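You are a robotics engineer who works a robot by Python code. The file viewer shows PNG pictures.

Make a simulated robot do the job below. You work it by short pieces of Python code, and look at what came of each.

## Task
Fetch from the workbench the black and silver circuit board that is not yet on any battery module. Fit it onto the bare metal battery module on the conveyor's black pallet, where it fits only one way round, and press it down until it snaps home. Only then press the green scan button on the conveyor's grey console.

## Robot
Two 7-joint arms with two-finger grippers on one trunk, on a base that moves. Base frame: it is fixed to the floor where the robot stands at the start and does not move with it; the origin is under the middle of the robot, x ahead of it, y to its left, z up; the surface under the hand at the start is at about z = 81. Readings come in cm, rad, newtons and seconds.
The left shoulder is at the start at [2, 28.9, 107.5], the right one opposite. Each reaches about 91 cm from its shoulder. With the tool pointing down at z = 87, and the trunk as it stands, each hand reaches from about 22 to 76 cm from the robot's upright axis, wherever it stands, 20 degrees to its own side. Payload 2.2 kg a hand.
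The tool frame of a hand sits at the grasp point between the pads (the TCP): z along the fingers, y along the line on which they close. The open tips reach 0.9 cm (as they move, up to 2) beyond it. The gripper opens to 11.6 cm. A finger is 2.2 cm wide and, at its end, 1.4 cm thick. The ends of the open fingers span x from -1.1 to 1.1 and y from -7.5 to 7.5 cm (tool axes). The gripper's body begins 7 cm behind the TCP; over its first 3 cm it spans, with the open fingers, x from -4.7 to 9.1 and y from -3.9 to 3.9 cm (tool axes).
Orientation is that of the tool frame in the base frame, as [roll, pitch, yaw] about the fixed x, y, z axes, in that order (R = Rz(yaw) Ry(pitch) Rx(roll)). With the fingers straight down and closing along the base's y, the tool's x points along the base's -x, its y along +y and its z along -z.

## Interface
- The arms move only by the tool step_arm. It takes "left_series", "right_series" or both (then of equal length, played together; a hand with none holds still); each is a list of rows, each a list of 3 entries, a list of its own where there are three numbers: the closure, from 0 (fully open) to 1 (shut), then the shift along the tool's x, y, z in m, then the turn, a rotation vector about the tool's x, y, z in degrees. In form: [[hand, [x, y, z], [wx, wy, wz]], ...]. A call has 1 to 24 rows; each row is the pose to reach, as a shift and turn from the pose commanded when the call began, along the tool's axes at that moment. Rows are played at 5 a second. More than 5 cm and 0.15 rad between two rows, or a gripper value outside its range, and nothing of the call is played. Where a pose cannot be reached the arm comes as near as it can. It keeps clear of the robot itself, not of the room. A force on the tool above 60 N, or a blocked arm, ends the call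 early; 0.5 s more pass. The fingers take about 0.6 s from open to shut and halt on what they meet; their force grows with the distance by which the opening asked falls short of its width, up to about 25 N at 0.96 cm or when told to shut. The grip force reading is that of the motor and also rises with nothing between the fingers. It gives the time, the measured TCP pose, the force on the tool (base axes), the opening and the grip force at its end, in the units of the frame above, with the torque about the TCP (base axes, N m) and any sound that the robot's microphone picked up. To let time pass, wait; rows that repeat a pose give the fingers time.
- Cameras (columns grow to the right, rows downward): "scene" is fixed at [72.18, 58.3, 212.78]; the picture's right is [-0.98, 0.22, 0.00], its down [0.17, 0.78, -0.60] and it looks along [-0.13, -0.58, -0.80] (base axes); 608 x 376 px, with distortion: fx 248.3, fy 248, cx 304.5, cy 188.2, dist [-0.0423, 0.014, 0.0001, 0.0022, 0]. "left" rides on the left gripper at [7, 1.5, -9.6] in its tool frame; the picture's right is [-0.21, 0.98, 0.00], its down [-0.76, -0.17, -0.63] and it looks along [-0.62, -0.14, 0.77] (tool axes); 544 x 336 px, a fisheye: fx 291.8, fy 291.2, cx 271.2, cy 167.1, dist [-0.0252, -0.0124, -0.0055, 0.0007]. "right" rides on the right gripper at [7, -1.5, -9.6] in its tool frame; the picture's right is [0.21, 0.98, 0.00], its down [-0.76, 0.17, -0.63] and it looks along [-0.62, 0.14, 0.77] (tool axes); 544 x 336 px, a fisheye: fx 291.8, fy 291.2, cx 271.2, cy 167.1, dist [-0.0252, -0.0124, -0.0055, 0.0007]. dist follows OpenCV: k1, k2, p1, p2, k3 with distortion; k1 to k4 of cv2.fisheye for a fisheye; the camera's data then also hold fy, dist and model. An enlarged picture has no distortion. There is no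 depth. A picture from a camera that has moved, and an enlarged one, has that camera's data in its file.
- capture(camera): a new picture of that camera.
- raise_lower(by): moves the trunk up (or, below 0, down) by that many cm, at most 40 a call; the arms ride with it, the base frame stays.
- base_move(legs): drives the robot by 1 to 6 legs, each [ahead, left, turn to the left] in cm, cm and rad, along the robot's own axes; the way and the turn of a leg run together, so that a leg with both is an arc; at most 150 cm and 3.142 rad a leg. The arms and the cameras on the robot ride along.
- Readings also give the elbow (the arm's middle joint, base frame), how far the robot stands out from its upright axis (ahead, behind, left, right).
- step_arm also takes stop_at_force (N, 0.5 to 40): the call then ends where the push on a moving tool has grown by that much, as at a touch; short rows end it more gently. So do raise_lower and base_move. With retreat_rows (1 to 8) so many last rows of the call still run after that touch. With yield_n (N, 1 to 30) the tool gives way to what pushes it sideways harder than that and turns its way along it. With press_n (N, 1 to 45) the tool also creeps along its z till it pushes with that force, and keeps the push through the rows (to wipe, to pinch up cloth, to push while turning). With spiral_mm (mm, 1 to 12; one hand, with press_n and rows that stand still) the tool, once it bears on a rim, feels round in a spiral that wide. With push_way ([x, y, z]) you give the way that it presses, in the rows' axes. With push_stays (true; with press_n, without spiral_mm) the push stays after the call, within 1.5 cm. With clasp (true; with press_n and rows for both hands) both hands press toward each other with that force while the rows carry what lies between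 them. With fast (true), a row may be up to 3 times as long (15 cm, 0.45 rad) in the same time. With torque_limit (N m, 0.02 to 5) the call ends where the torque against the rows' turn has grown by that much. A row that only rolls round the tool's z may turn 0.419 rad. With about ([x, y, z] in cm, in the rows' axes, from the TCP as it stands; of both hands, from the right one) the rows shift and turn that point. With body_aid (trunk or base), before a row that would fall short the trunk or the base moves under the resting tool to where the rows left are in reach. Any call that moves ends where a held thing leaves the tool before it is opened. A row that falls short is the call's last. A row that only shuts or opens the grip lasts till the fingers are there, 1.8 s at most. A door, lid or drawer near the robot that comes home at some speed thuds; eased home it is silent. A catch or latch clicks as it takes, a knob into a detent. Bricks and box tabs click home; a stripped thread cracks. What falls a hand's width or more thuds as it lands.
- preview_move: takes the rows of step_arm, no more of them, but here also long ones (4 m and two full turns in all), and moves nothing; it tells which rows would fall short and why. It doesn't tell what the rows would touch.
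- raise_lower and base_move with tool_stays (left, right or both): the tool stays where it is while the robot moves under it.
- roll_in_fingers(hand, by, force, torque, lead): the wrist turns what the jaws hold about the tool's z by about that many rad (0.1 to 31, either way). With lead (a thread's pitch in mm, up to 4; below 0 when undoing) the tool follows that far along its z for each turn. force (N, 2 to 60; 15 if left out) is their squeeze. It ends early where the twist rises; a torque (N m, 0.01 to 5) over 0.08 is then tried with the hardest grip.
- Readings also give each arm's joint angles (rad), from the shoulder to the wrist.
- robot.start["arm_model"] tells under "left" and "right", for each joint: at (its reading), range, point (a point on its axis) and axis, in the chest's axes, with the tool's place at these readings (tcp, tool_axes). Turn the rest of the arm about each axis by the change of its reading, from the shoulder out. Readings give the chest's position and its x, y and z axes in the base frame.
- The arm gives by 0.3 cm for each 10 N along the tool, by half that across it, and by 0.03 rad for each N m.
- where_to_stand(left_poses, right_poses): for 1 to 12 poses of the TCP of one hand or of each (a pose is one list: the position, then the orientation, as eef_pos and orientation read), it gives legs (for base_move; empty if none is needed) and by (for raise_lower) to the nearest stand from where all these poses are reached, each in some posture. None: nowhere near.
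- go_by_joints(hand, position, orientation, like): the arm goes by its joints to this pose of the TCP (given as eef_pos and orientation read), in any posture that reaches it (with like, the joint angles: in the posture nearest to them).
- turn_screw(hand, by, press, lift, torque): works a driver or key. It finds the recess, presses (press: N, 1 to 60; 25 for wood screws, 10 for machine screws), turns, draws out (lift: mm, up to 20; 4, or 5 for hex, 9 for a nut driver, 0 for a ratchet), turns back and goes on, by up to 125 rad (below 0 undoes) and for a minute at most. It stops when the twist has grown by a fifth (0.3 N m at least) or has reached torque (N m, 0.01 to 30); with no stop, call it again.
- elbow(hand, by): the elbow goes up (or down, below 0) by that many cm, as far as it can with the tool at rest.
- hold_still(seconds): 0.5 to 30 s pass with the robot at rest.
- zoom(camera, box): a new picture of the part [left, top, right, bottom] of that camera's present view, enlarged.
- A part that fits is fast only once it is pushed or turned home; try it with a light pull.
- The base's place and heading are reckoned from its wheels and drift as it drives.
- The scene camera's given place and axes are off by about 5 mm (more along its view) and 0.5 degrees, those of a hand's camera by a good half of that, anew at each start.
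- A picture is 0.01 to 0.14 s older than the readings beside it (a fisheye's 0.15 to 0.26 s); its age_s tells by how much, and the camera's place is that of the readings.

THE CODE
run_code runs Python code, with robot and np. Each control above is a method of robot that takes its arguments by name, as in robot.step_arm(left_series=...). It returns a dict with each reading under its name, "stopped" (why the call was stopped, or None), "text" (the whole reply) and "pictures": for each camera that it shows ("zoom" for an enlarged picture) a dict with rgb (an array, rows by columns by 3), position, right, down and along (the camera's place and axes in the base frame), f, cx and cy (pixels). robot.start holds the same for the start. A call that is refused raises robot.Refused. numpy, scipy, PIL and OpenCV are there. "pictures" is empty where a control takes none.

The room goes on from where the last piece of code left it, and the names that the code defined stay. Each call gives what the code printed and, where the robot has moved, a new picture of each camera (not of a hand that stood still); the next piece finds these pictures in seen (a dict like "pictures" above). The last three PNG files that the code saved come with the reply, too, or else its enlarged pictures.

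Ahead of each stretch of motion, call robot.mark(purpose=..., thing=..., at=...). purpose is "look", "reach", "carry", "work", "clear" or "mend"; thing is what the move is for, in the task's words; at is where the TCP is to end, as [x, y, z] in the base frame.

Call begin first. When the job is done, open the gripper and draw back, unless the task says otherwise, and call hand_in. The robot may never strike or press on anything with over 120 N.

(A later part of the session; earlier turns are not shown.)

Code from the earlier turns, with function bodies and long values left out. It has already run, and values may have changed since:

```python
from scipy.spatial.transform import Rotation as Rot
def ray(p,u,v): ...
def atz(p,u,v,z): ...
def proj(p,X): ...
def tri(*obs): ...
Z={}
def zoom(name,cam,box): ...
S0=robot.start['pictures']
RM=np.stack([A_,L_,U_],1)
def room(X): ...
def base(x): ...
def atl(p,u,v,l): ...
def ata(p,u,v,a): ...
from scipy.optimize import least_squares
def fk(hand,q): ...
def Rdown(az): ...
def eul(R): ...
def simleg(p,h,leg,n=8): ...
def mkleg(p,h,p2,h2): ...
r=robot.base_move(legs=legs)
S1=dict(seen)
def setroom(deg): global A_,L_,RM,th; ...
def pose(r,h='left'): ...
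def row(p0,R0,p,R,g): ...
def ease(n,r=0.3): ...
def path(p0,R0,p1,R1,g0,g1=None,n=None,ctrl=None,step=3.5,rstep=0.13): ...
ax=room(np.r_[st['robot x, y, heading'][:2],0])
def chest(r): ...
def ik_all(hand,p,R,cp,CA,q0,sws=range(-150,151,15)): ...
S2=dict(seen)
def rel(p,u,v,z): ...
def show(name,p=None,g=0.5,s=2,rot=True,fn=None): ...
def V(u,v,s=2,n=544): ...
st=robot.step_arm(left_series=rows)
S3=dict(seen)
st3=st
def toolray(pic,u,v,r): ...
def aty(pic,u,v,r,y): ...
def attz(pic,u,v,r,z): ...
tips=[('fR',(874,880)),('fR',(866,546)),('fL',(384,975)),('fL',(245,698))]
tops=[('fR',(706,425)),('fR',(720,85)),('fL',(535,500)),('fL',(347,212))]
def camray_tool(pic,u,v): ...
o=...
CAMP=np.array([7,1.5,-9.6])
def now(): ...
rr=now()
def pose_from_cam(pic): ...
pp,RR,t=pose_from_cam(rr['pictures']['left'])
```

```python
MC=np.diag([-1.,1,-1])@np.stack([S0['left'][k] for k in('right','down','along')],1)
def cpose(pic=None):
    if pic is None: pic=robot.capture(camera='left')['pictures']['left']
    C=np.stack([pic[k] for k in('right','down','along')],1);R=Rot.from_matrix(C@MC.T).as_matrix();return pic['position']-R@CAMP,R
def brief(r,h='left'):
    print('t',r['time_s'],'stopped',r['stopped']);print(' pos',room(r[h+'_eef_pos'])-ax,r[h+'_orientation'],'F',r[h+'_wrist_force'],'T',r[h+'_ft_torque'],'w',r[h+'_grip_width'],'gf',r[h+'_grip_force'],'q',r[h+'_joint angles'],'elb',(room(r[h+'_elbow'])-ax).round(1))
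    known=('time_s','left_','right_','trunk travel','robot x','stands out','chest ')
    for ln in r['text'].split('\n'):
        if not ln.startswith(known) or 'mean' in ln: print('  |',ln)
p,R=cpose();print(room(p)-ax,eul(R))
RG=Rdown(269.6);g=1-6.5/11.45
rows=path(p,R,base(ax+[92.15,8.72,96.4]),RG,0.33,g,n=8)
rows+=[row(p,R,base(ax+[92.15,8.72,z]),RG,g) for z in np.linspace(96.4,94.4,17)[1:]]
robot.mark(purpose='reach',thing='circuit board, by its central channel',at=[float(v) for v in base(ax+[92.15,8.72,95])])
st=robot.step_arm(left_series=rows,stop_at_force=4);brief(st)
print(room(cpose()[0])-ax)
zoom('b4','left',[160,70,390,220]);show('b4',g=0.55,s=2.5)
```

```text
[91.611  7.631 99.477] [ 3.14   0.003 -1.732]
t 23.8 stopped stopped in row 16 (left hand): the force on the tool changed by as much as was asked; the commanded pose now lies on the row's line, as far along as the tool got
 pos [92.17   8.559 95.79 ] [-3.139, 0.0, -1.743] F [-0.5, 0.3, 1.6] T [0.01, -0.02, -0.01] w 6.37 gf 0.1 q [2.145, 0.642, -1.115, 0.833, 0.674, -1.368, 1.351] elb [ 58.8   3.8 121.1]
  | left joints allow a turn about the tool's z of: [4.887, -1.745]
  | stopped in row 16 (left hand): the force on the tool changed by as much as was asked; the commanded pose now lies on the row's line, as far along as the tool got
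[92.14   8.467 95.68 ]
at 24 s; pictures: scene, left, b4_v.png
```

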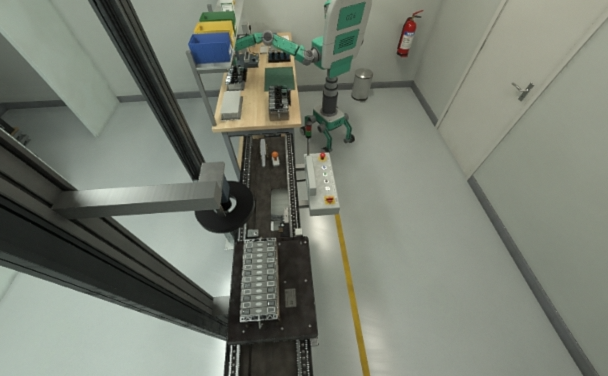

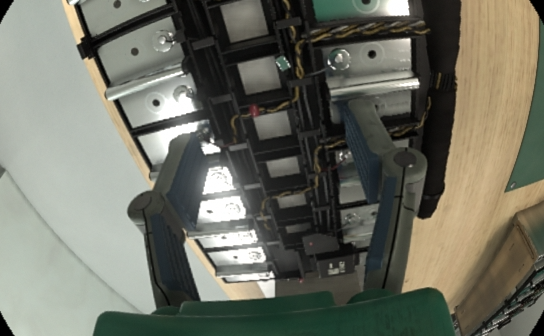

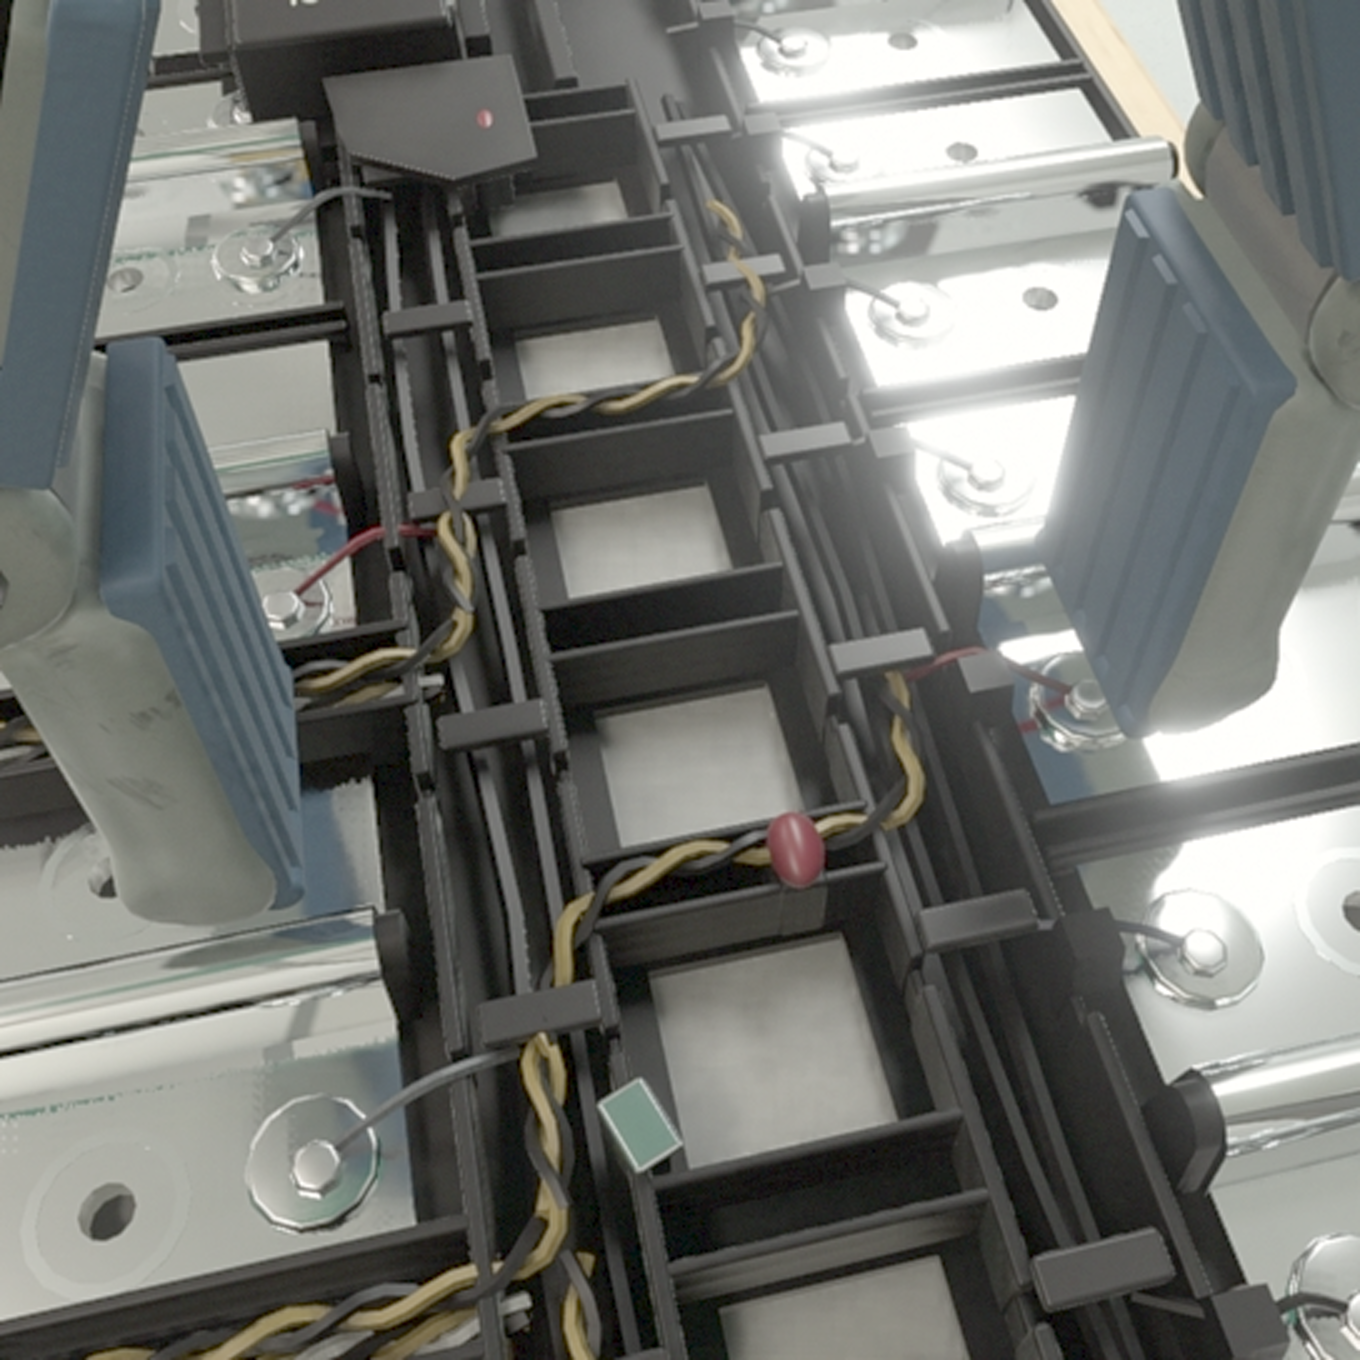

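```python
S4=dict(seen)
def V25(u,v): return V(u,v,2.5)
P4=Z['b4']
print('holes',rel(P4,*V25(106,1212),93.27),rel(P4,*V25(1040,297),93.3),rel(P4,*V25(962,152),93.28),rel(P4,*V25(121,279),93.24))
for nm,q in [('near tip cam side',(300,903)),('near tip far side',(296,672)),('far tip cam side',(1128,738)),('far tip far side',(1038,560))]:
    print(nm,[rel(P4,*V25(*q),z)[:2] for z in (93.3,93.6,93.9,94.2)])
print('reflect',[rel(P4,*V25(1163,785),z)[:2] for z in (93.3,93.0,92.7,92.4)])
print('hump near',[rel(P4,*V25(380,975),z)[:2] for z in (93.7,93.9,94.1)])
X,e=tri((Z['b2c'],*V(725,738)),(P4,*V25(380,965)));print('hump end',room(X)-ax,e)
X,e=tri((Z['b2c'],*V(755,347)),(P4,*V25(990,670)));print('tab top',room(X)-ax,e)
X,e=tri((Z['b2c'],*V(863,880)),(P4,*V25(316,1167)));print('bolt top',room(X)-ax,e)
zoom('t4R','left',[315,75,405,150]);zoom('t4L','left',[160,105,240,185]);show('t4R',g=0.6);show('t4L',g=0.9)
```

```text
holes [87.042  5.784 93.27 ] [97.287 13.697 93.3  ] [97.301 16.485 93.28 ] [87.026 16.404 93.24 ]
near tip cam side [array([88.59 ,  7.954]), array([88.64 ,  7.791]), array([88.69 ,  7.628]), array([88.739,  7.465])]
near tip far side [array([88.694, 10.326]), array([88.741, 10.103]), array([88.788,  9.881]), array([88.836,  9.658])]
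far tip cam side [array([95.969,  7.942]), array([95.834,  7.779]), array([95.699,  7.616]), array([95.563,  7.453])]
far tip far side [array([95.904, 10.064]), array([95.771,  9.848]), array([95.637,  9.632]), array([95.503,  9.416])]
reflect [array([96.081,  7.418]), array([96.219,  7.568]), array([96.357,  7.718]), array([96.495,  7.867])]
hump near [array([89.23 ,  6.979]), array([89.254,  6.884]), array([89.277,  6.788])]
hump end [89.293  7.166 93.973] [0.21471558614454647, 0.2147155861445151]
tab top [94.749  8.551 94.153] [0.14157719984302572, 0.1415771998430059]
bolt top [88.619  5.794 93.499] [0.10299616133330028, 0.10299616133329981]
at 24 s; pictures: t4R_v.png, t4L_v.png
```

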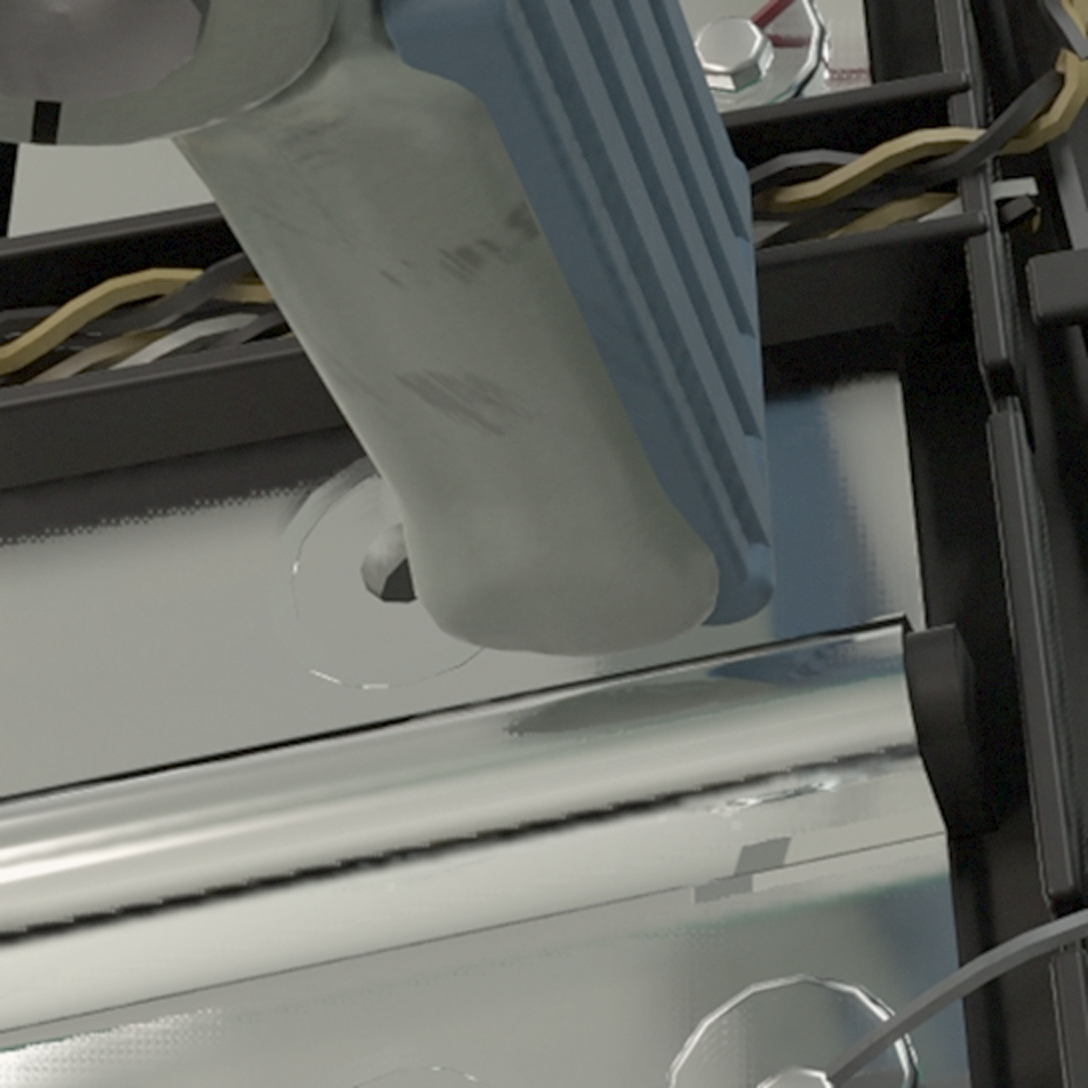

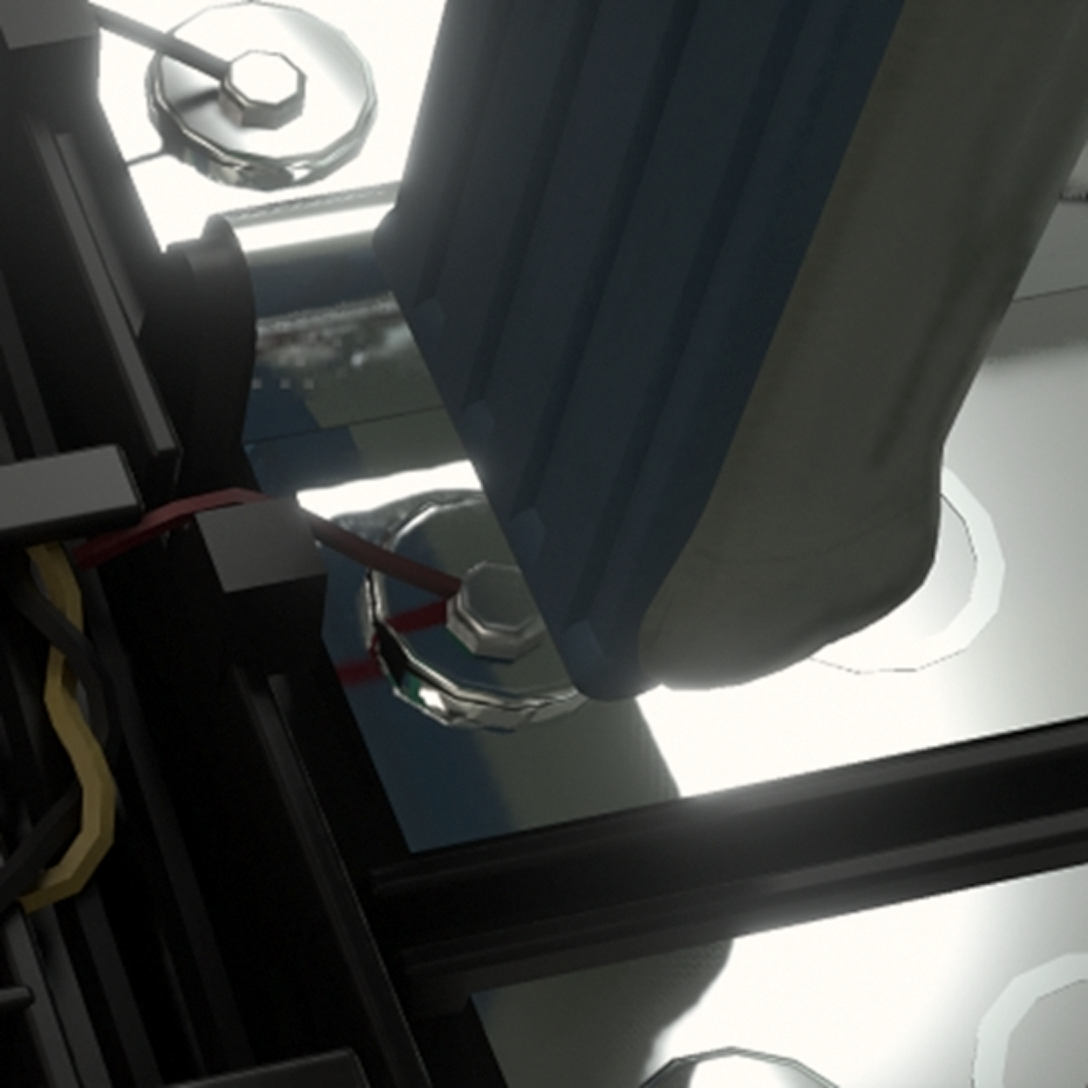

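```python
zoom('ref4','left',[465,205,544,320]);show('ref4',g=0.7)
zoom('harn4','left',[385,0,485,230]);show('harn4',g=0.5)
zoom('ref5','scene',[264,84,296,104]);show('ref5',g=0.8,rot=False)
setroom(-7.6)
print([room(atz(Z['bench0'],u,v,92.8)) for u,v in [(213,209),(325,205),(339,70),(238,75)]])
setroom(-9.4)
print('stand corner under board',rel(Z['b2r'],*V(188,607),92.0),'board corner',rel(Z['b2r'],*V(146,572),93.35),ata(Z['b2r'],*V(146,588),rel(Z['b2r'],*V(146,572),93.35)[0]+ax[0])-ax)
X,e=tri((Z['b2r'],*V(362,580)),(Z['b3'],*V(197,264)));print('near post',room(X)-ax,e)
```

```text
[array([ 116.184, -100.635,   92.8  ]), array([ 102.056, -100.252,   92.8  ]), array([ 102.402, -130.823,   92.8  ]), array([ 116.298, -130.779,   92.8  ])]
stand corner under board [85.493 23.29  92.   ] board corner [84.554 23.055 93.35 ] [84.554 23.133 93.053]
near post [85.176 19.892 93.686] [0.0045824695338137315, 0.004582469533773505]
at 24 s; pictures: ref4_v.png, harn4_v.png, ref5_v.png
```

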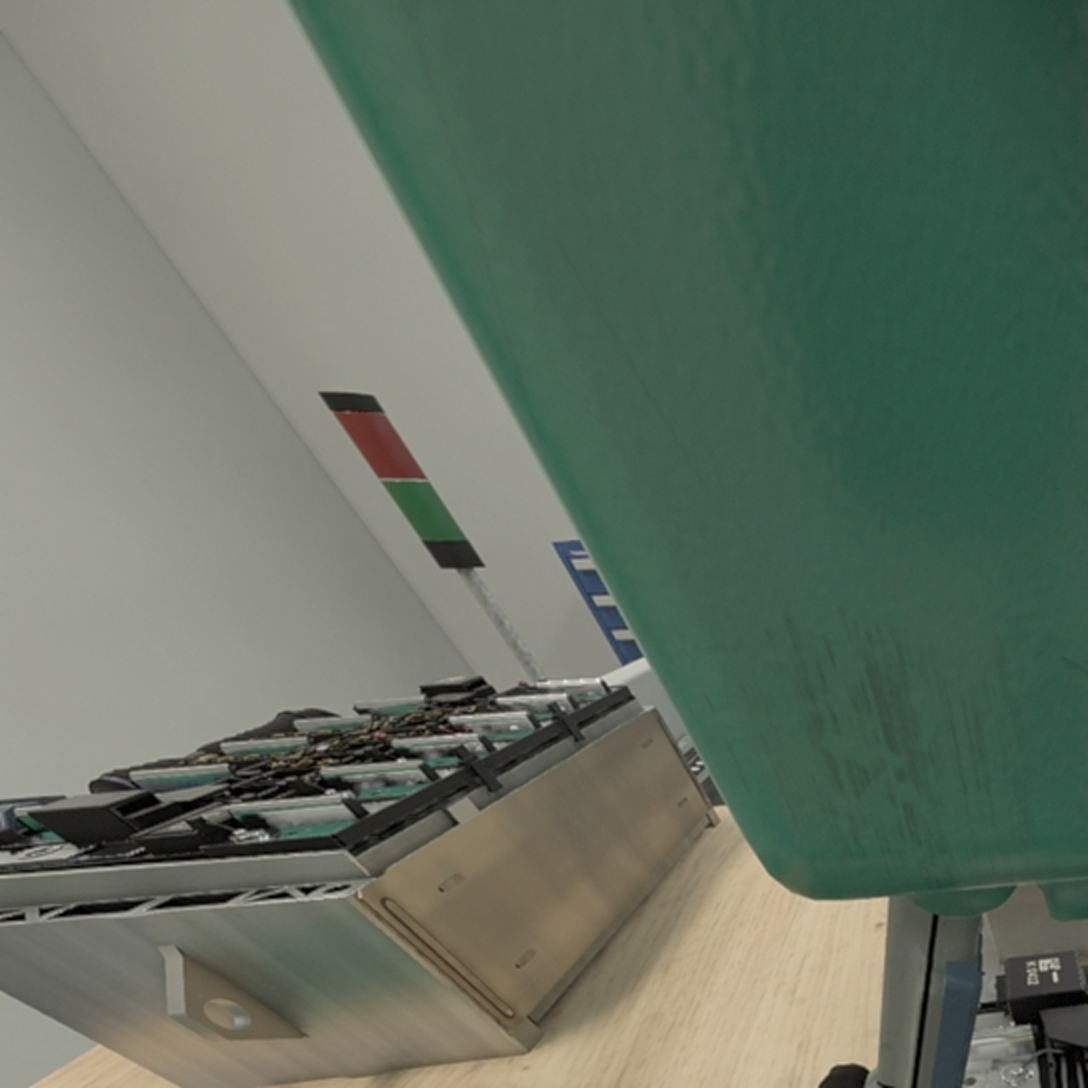

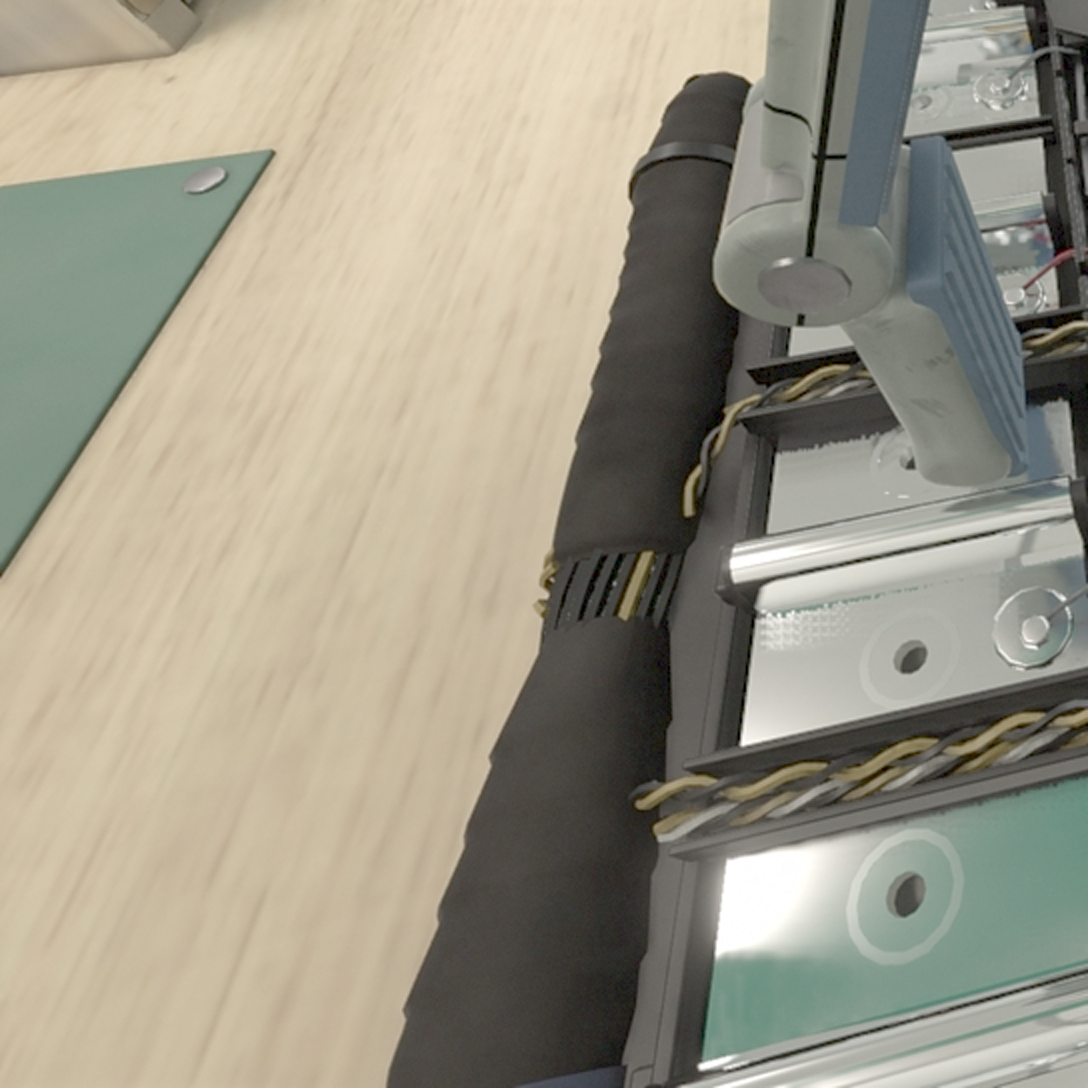

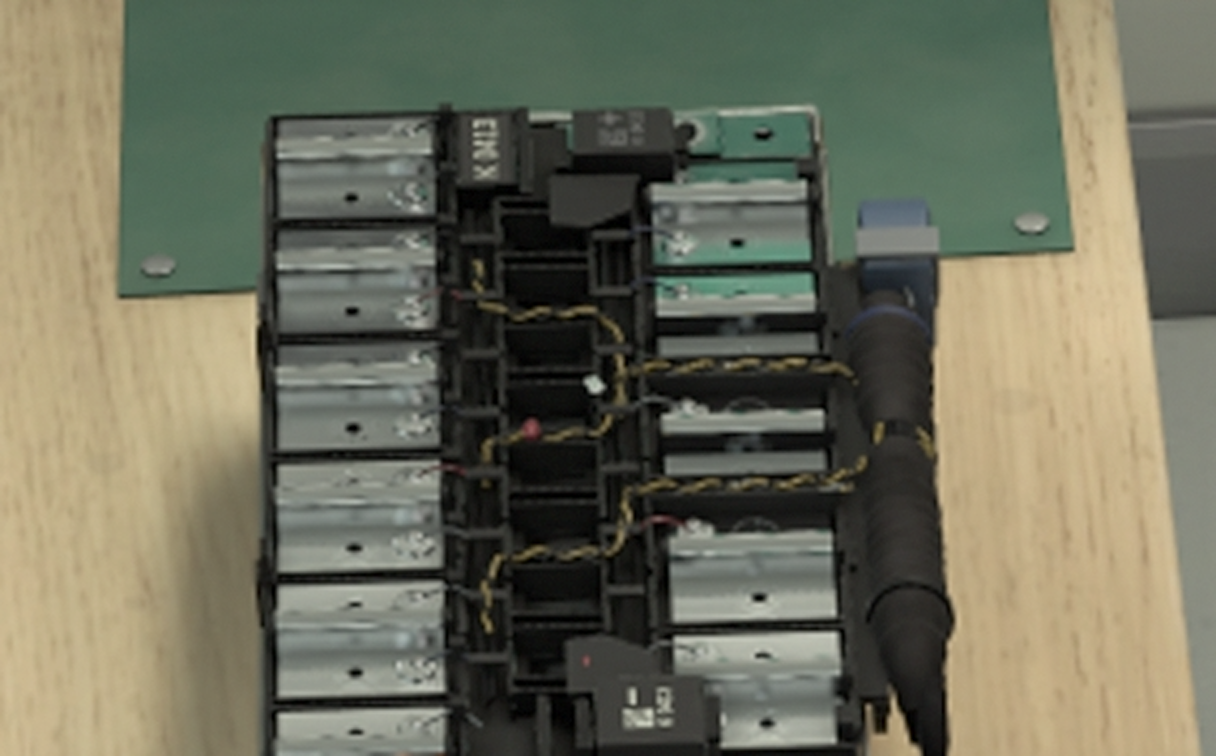

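```python
u,v=proj(S4['left'],sum(x*k for x,k in zip(ray(Z['ref4'],*V(480,795)),(1,40))))[0];print(u,v)
zoom('ref6','left',[int(u-16),int(v-20),min(544,int(u+16)),int(v+20)]);show('ref6',g=0.7)
u,v=proj(S4['left'],sum(x*k for x,k in zip(ray(Z['ref4'],*V(220,830)),(1,40))))[0];print(u,v)
zoom('ref7','left',[int(u-20),int(v-24),min(544,int(u+20)),int(v+24)]);show('ref7',g=0.6)
X,e=tri((Z['b2r'],*V(615,712)),(Z['harn4'],*V(690,150)));print('tie top',room(X)-ax,e)
for z in (93,93.5,94): print(z,'harness outer',rel(Z['harn4'],*V(590,395),z),'inner',rel(Z['harn4'],*V(728,380),z),'| outer2',rel(Z['harn4'],*V(440,910),z),rel(Z['harn4'],*V(653,900),z))
X,e=tri((Z['b2mid'],*V(448,776)),(Z['harn4'],*V(637,585)));print('yellow wire',room(X)-ax,e)
```

```text
508.8517870978567 296.5310279203688
550.7605934618396 267.6006911800346
tie top [83.447 15.065 94.124] [0.12188814417152252, 0.12188814417149119]
93 harness outer [82.137 10.891 93.   ] inner [84.156 10.708 93.   ] | outer2 [82.035  4.303 93.   ] [84.273  3.888 93.   ]
93.5 harness outer [82.481 10.506 93.5  ] inner [84.418 10.331 93.5  ] | outer2 [82.383  4.187 93.5  ] [84.53   3.789 93.5  ]
94 harness outer [82.826 10.121 94.   ] inner [84.679  9.953 94.   ] | outer2 [82.731  4.071 94.   ] [84.787  3.69  94.   ]
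yellow wire [83.682  7.51  93.468] [0.11526992290796556, 0.11526992290796768]
at 24 s; pictures: ref6_v.png, ref7_v.png
```

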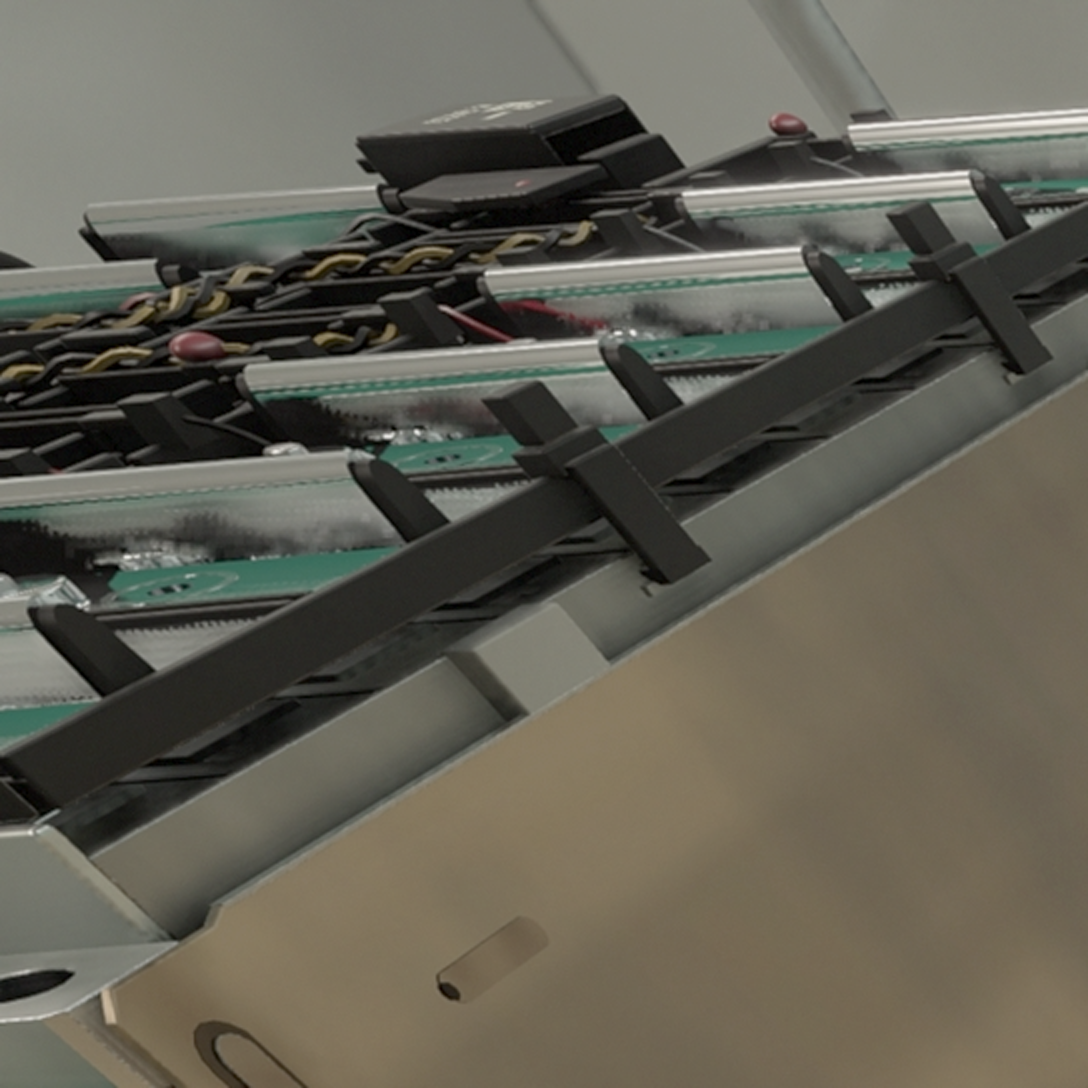

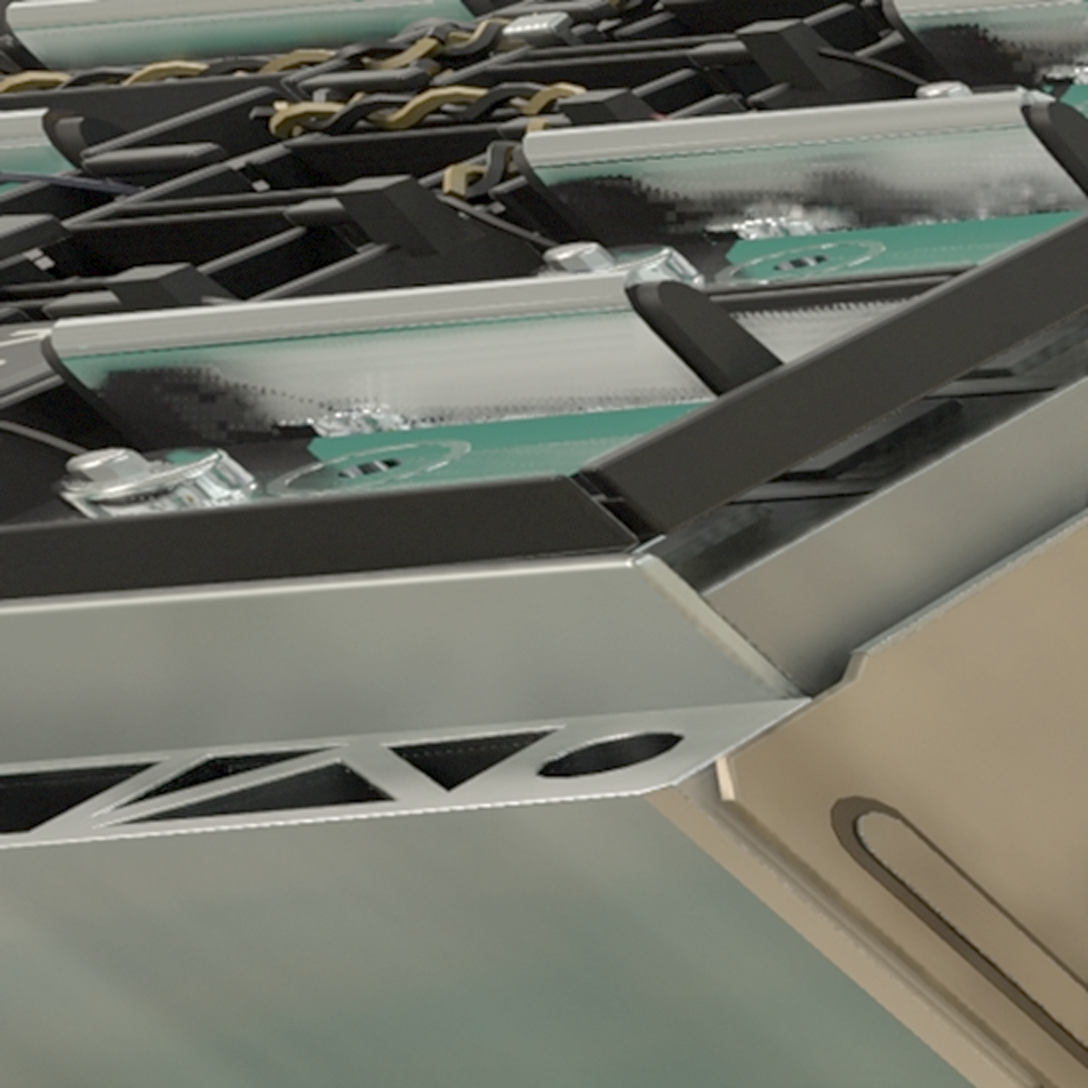

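```python
p,R=cpose()
RG=Rdown(179.6);g=1-6.7/11.45
tgt=base(ax+[88.2,7.3,96.5])
rows=path(p,R,tgt,RG,1-6.5/11.45,g,ctrl=base(ax+[91,8.2,99]),n=17)
# lift first: hold the turn back in the first rows
rv=Rot.from_matrix(RG@R.T).as_rotvec();sp=ease(18);sr=np.r_[0,0,ease(16,0.22)]
rows=[]
for i in range(18):
    q=p+(tgt-p)*sr[i];q[2]=np.interp(i,[0,1,2,4,13,17],[96.1,96.6,97.0,97.2,97.0,96.5])
    rows.append(row(p,R,q,Rot.from_rotvec(rv*sr[i]).as_matrix()@R,g))
print(robot.preview_move(left_series=rows)['text'])
robot.mark(purpose='reach',thing='circuit board, by its two wire ducts',at=[float(v) for v in base(ax+[88.2,7.3,95])])
st=robot.step_arm(left_series=rows);brief(st)
print(room(cpose()[0])-ax)
zoom('b5','left',[140,50,410,230]);show('b5',g=0.6,s=2.5)
```

```text
every row is in reach
t 27.6 stopped None
 pos [88.307  7.402 96.74 ] [-3.136, -0.001, 2.967] F [0.4, -0.3, 0.0] T [-0.01, -0.01, 0.0] w 6.71 gf 0.1 q [2.419, 0.595, -0.922, 1.107, 0.305, -1.182, -0.101] elb [ 55.7   5.8 127.7]
  | left joints allow a turn about the tool's z of: [3.491, -3.491]
[88.28   7.434 96.578]
at 28 s; pictures: scene, left, b5_v.png
```

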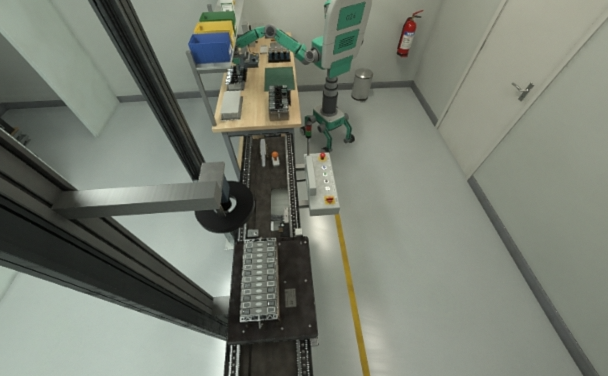

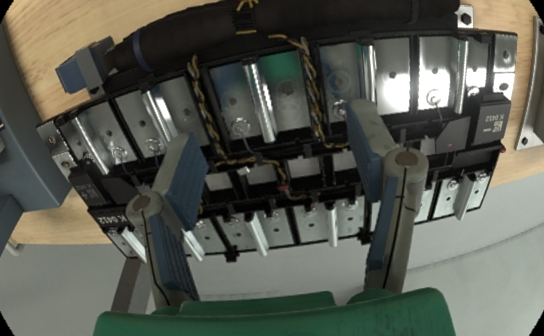

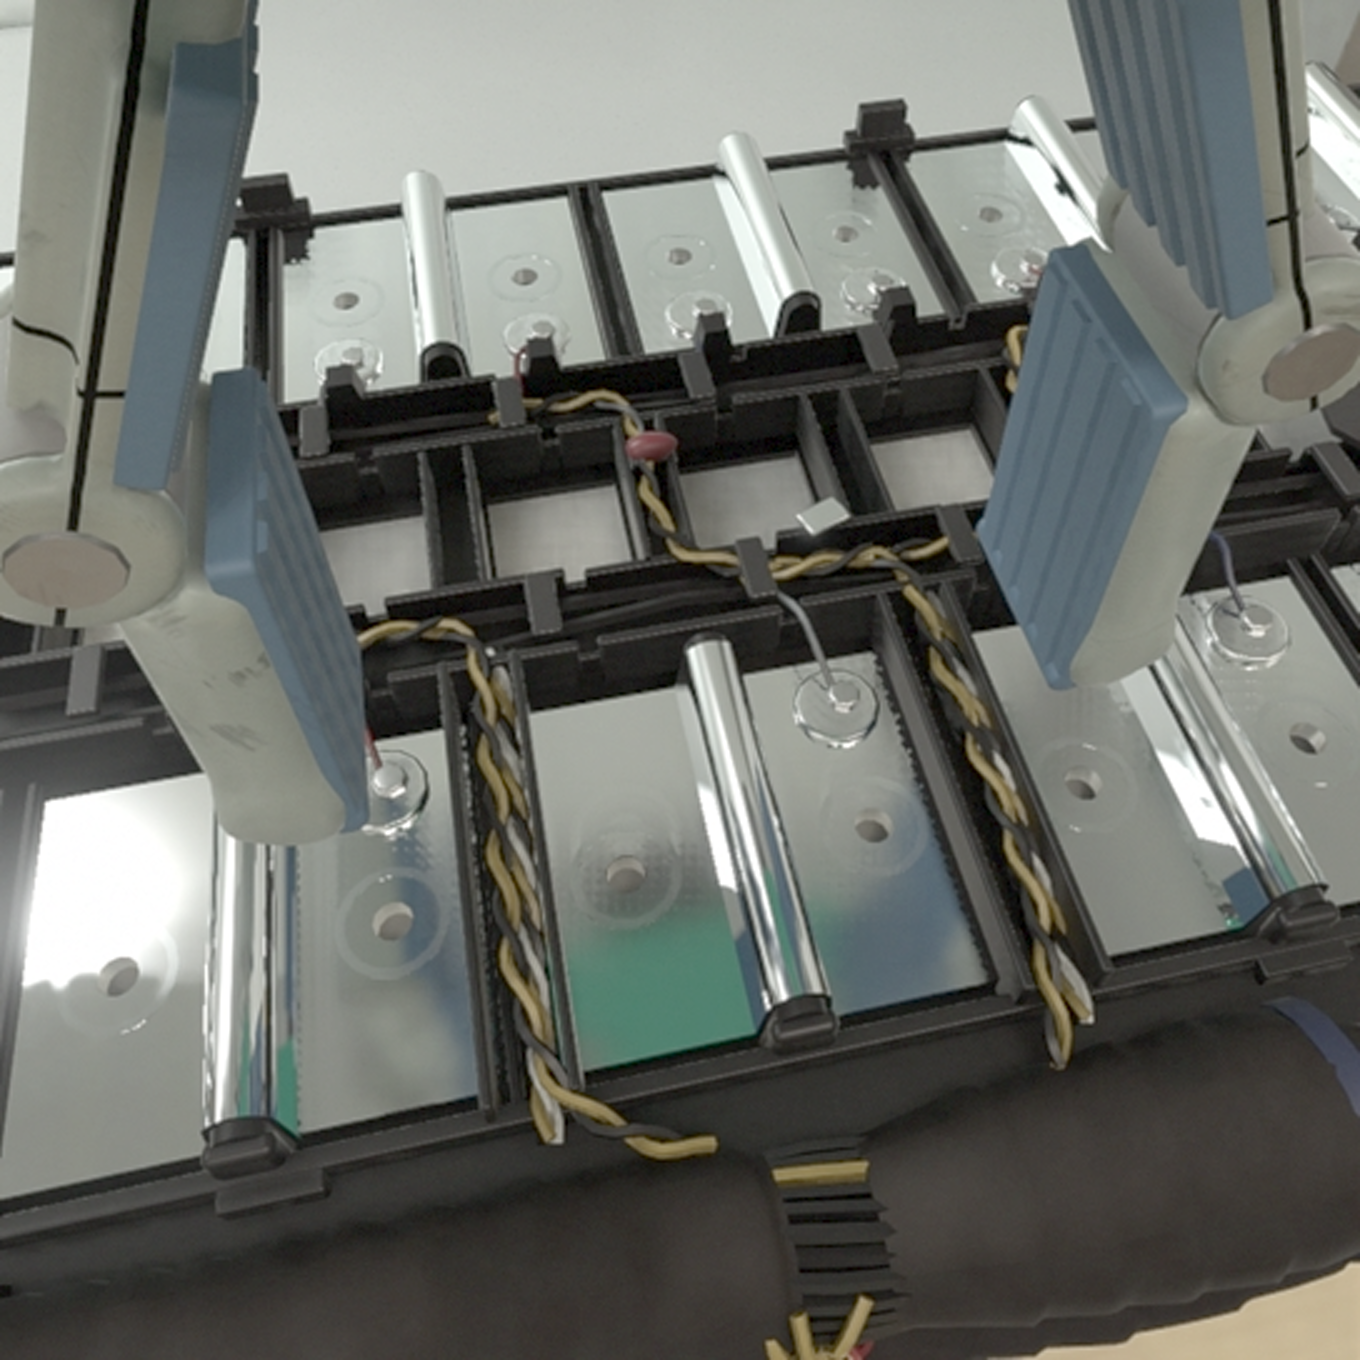

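```python
S5=dict(seen)
PB=5.35
def hole(side,k):
    if side=='n':
        c=(k//2-3)*PB; return np.array([-5.15,c+(1.41 if k%2 else -1.41),0])
    c=((k+1)//2-3.5)*PB; return np.array([5.15,c+(-1.41 if k%2 else 1.41),0])
def pnp(obs,p0,R0,level=False):
    def mk(x): return p0+x[:3],Rot.from_rotvec(x[3:]*([0,0,1] if level else [1,1,1])).as_matrix()@R0
    def res(x):
        p,R=mk(x);return np.r_[np.concatenate([proj(pic,p+R@X)[0]-np.array(q) for pic,X,q in obs]),1e-6*x]
    s=least_squares(res,np.zeros(6));return (*mk(s.x),float(np.sqrt(np.mean(s.fun[:-6]**2))))
P5=Z['b5']
ob5=[(P5,hole(s,k),V25(*q)) for s,k,q in [('n',9,(119,976)),('n',8,(393,921)),('n',7,(626,875)),('n',6,(873,825)),('n',5,(1082,784)),('n',4,(1307,738)),('f',8,(346,300)),('f',7,(525,276)),('f',6,(679,256)),('f',5,(845,233)),('f',4,(990,214))]]
bp,bR,e=pnp(ob5,base(ax+[92.2,7.4,93.3]),RM);print(room(bp)-ax,np.degrees(eul(RM.T@bR)),e)
def inb(pic,q,z,bp,bR):
    o,d=ray(pic,*q);o=bR.T@(o-bp);d=bR.T@d;return o+d*(z-o[2])/d[2]
p,R=cpose(P5);tb=bR.T@(p-bp);print('tcp in board',tb,np.degrees(eul(bR.T@R)))
for nm,q in [('+l cam',(365,828)),('+l far',(362,630)),('-l cam',(1052,688)),('-l far',(978,530)),('+l outer',(217,815)),('-l outer',(1174,640))]:
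    print(nm,[inb(P5,V25(*q),tb[2]-d,bp,bR)[:2] for d in (1.4,1.6,1.8)])
print('ducts',[inb(P5,V25(*q),0.6,bp,bR)[:2] for q in [(440,670),(518,655),(876,597),(952,586)]],'humps',[inb(P5,V25(*q),0.5,bp,bR)[:2] for q in [(214,1000),(274,1000),(1225,760),(1262,760),(722,850),(782,850)]])
```

```text
[92.291  7.011 93.107] [-0.105 -0.252 -0.909] 0.19825126957881503
tcp in board [-4.003  0.353  3.489] [-179.9     -0.228 -179.747]
+l cam [array([-5.105,  3.811]), array([-4.998,  3.847]), array([-4.892,  3.883])]
+l far [array([-2.803,  3.741]), array([-2.655,  3.775]), array([-2.507,  3.81 ])]
-l cam [array([-4.995, -3.137]), array([-4.887, -3.227]), array([-4.779, -3.317])]
-l far [array([-2.859, -3.112]), array([-2.712, -3.202]), array([-2.564, -3.291])]
+l outer [array([-4.677,  5.182]), array([-4.563,  5.243]), array([-4.449,  5.303])]
-l outer [array([-4.705, -4.621]), array([-4.591, -4.738]), array([-4.478, -4.855])]
ducts [array([-2.465,  3.128]), array([-2.445,  2.208]), array([-2.51, -2.19]), array([-2.543, -3.159])] humps [array([-5.813,  5.638]), array([-5.937,  5.058]), array([-5.43, -5.4 ]), array([-5.517, -5.807]), array([-5.31 ,  0.373]), array([-5.443, -0.255])]
at 28 s; pictures: none, as the robot has not moved
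```

```python
def bpt(x): return bp+bR@np.array(x,float)
zs=[3.4,3.2,3.0,2.85]+list(np.arange(2.7,1.29,-0.12))
ys=[0.2,0.08]+[0.05]*30
rows=[row(p,R,bpt([-4.05,y,z]),R,g) for y,z in zip(ys,zs)]
st=robot.step_arm(left_series=rows,stop_at_force=5);brief(st)
zoom('b6','left',[140,50,410,230]);show('b6',g=0.6,s=2.5)
print(bR.T@(cpose(Z['b6'])[0]-bp))
```

```text
t 31.4 stopped stopped in row 16 (left hand): the force on the tool changed by as much as was asked; the commanded pose now lies on the row's line, as far along as the tool got
 pos [88.246  7.037 94.9  ] [-3.14, -0.002, 2.971] F [-0.3, -0.1, 2.2] T [0.03, -0.03, -0.02] w 6.71 gf 0.0 q [2.395, 0.602, -0.901, 1.119, 0.311, -1.147, -0.096] elb [ 55.9   5.4 127. ]
  | left joints allow a turn about the tool's z of: [3.491, -3.491]
  | stopped in row 16 (left hand): the force on the tool changed by as much as was asked; the commanded pose now lies on the row's line, as far along as the tool got
[-4.087  0.111  1.665]
at 31 s; pictures: scene, left, b6_v.png
```

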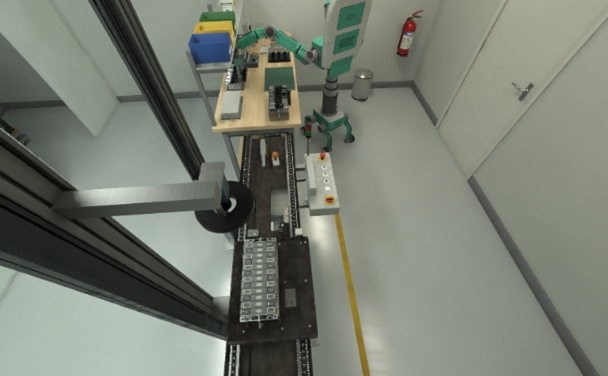

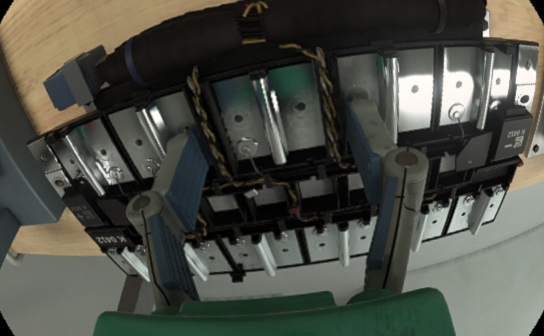

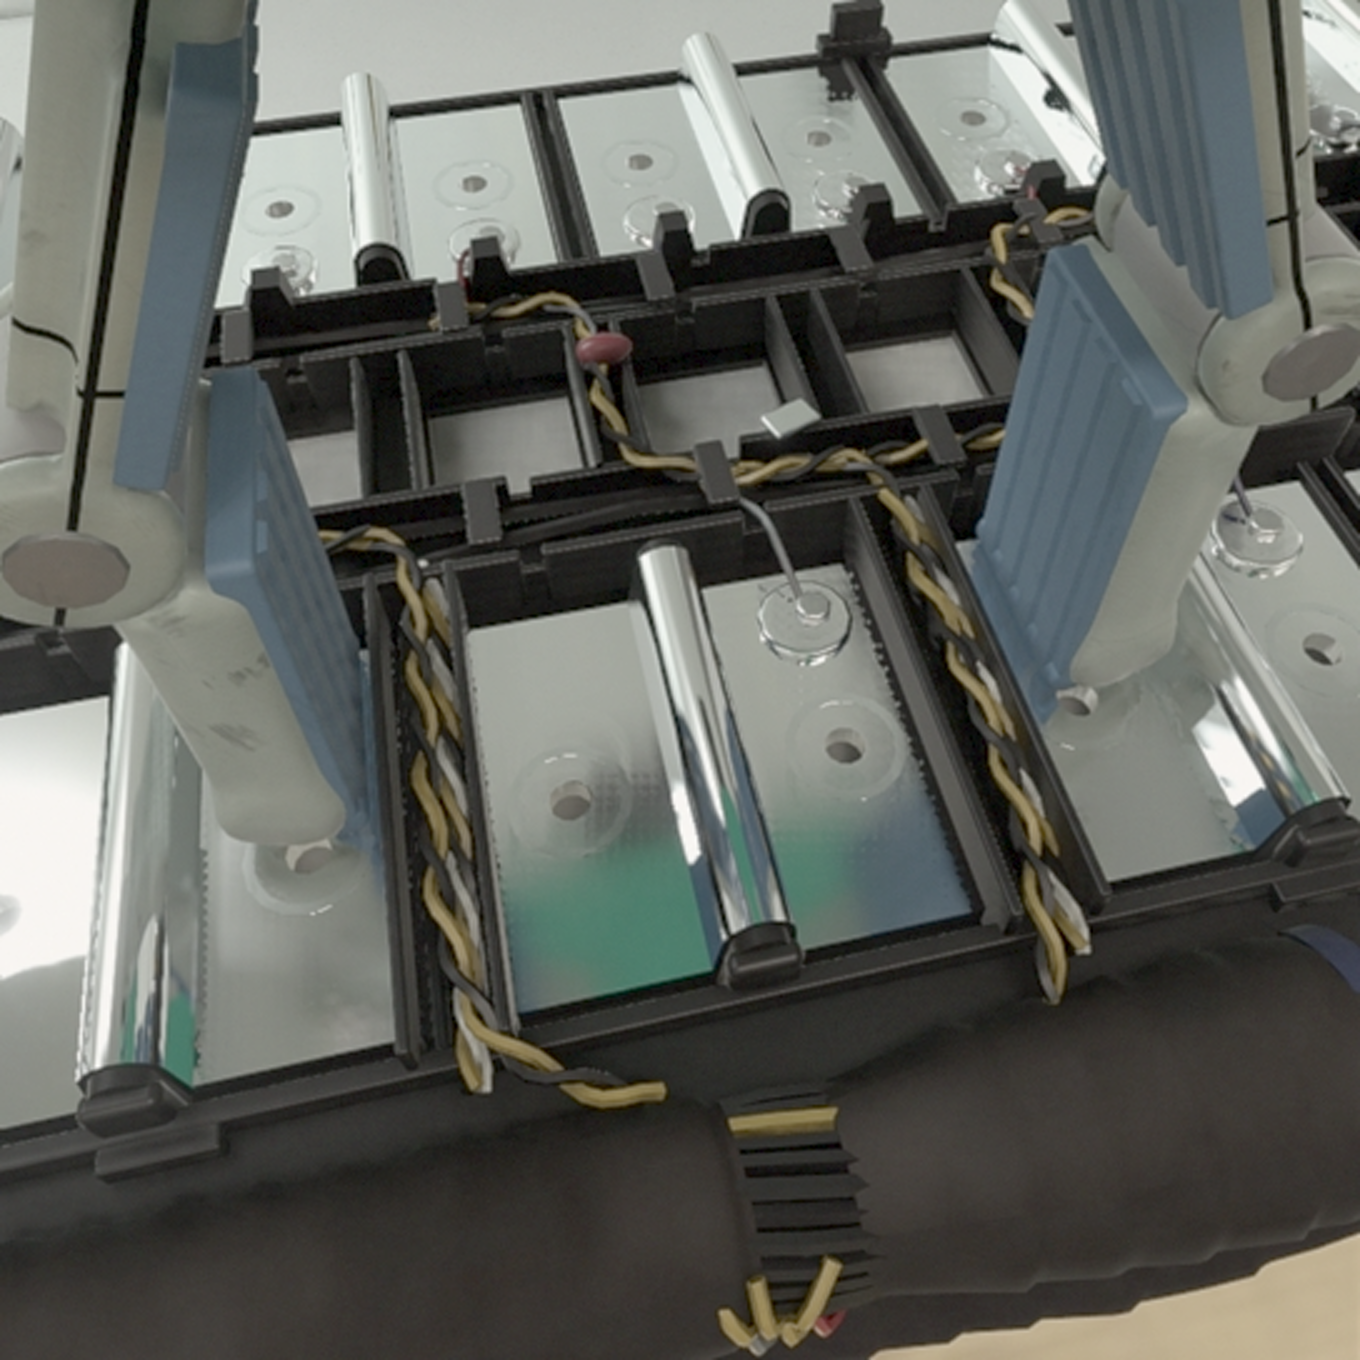

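```python
Z0=[0,0,0]
st=robot.step_arm(left_series=[[0.5,Z0,Z0],[0.7,Z0,Z0],[1,Z0,Z0]]);brief(st)
zoom('b7','left',[140,50,410,230]);show('b7',g=0.6,s=2.5)
```

```text
t 32.6 stopped None
 pos [88.213  7.052 94.96 ] [3.141, 0.002, 2.97] F [-0.5, 0.3, 2.8] T [0.0, 0.12, 0.05] w 6.09 gf 24.3 q [2.396, 0.6, -0.902, 1.126, 0.309, -1.141, -0.098] elb [ 55.9   5.5 127.2]
  | left_mean force: [0.19, 0.09, 1.8]
  | right_mean force: [-0.04, -0.09, -0.06]
  | left joints allow a turn about the tool's z of: [3.491, -3.491]
at 33 s; pictures: scene, left, b7_v.png
```

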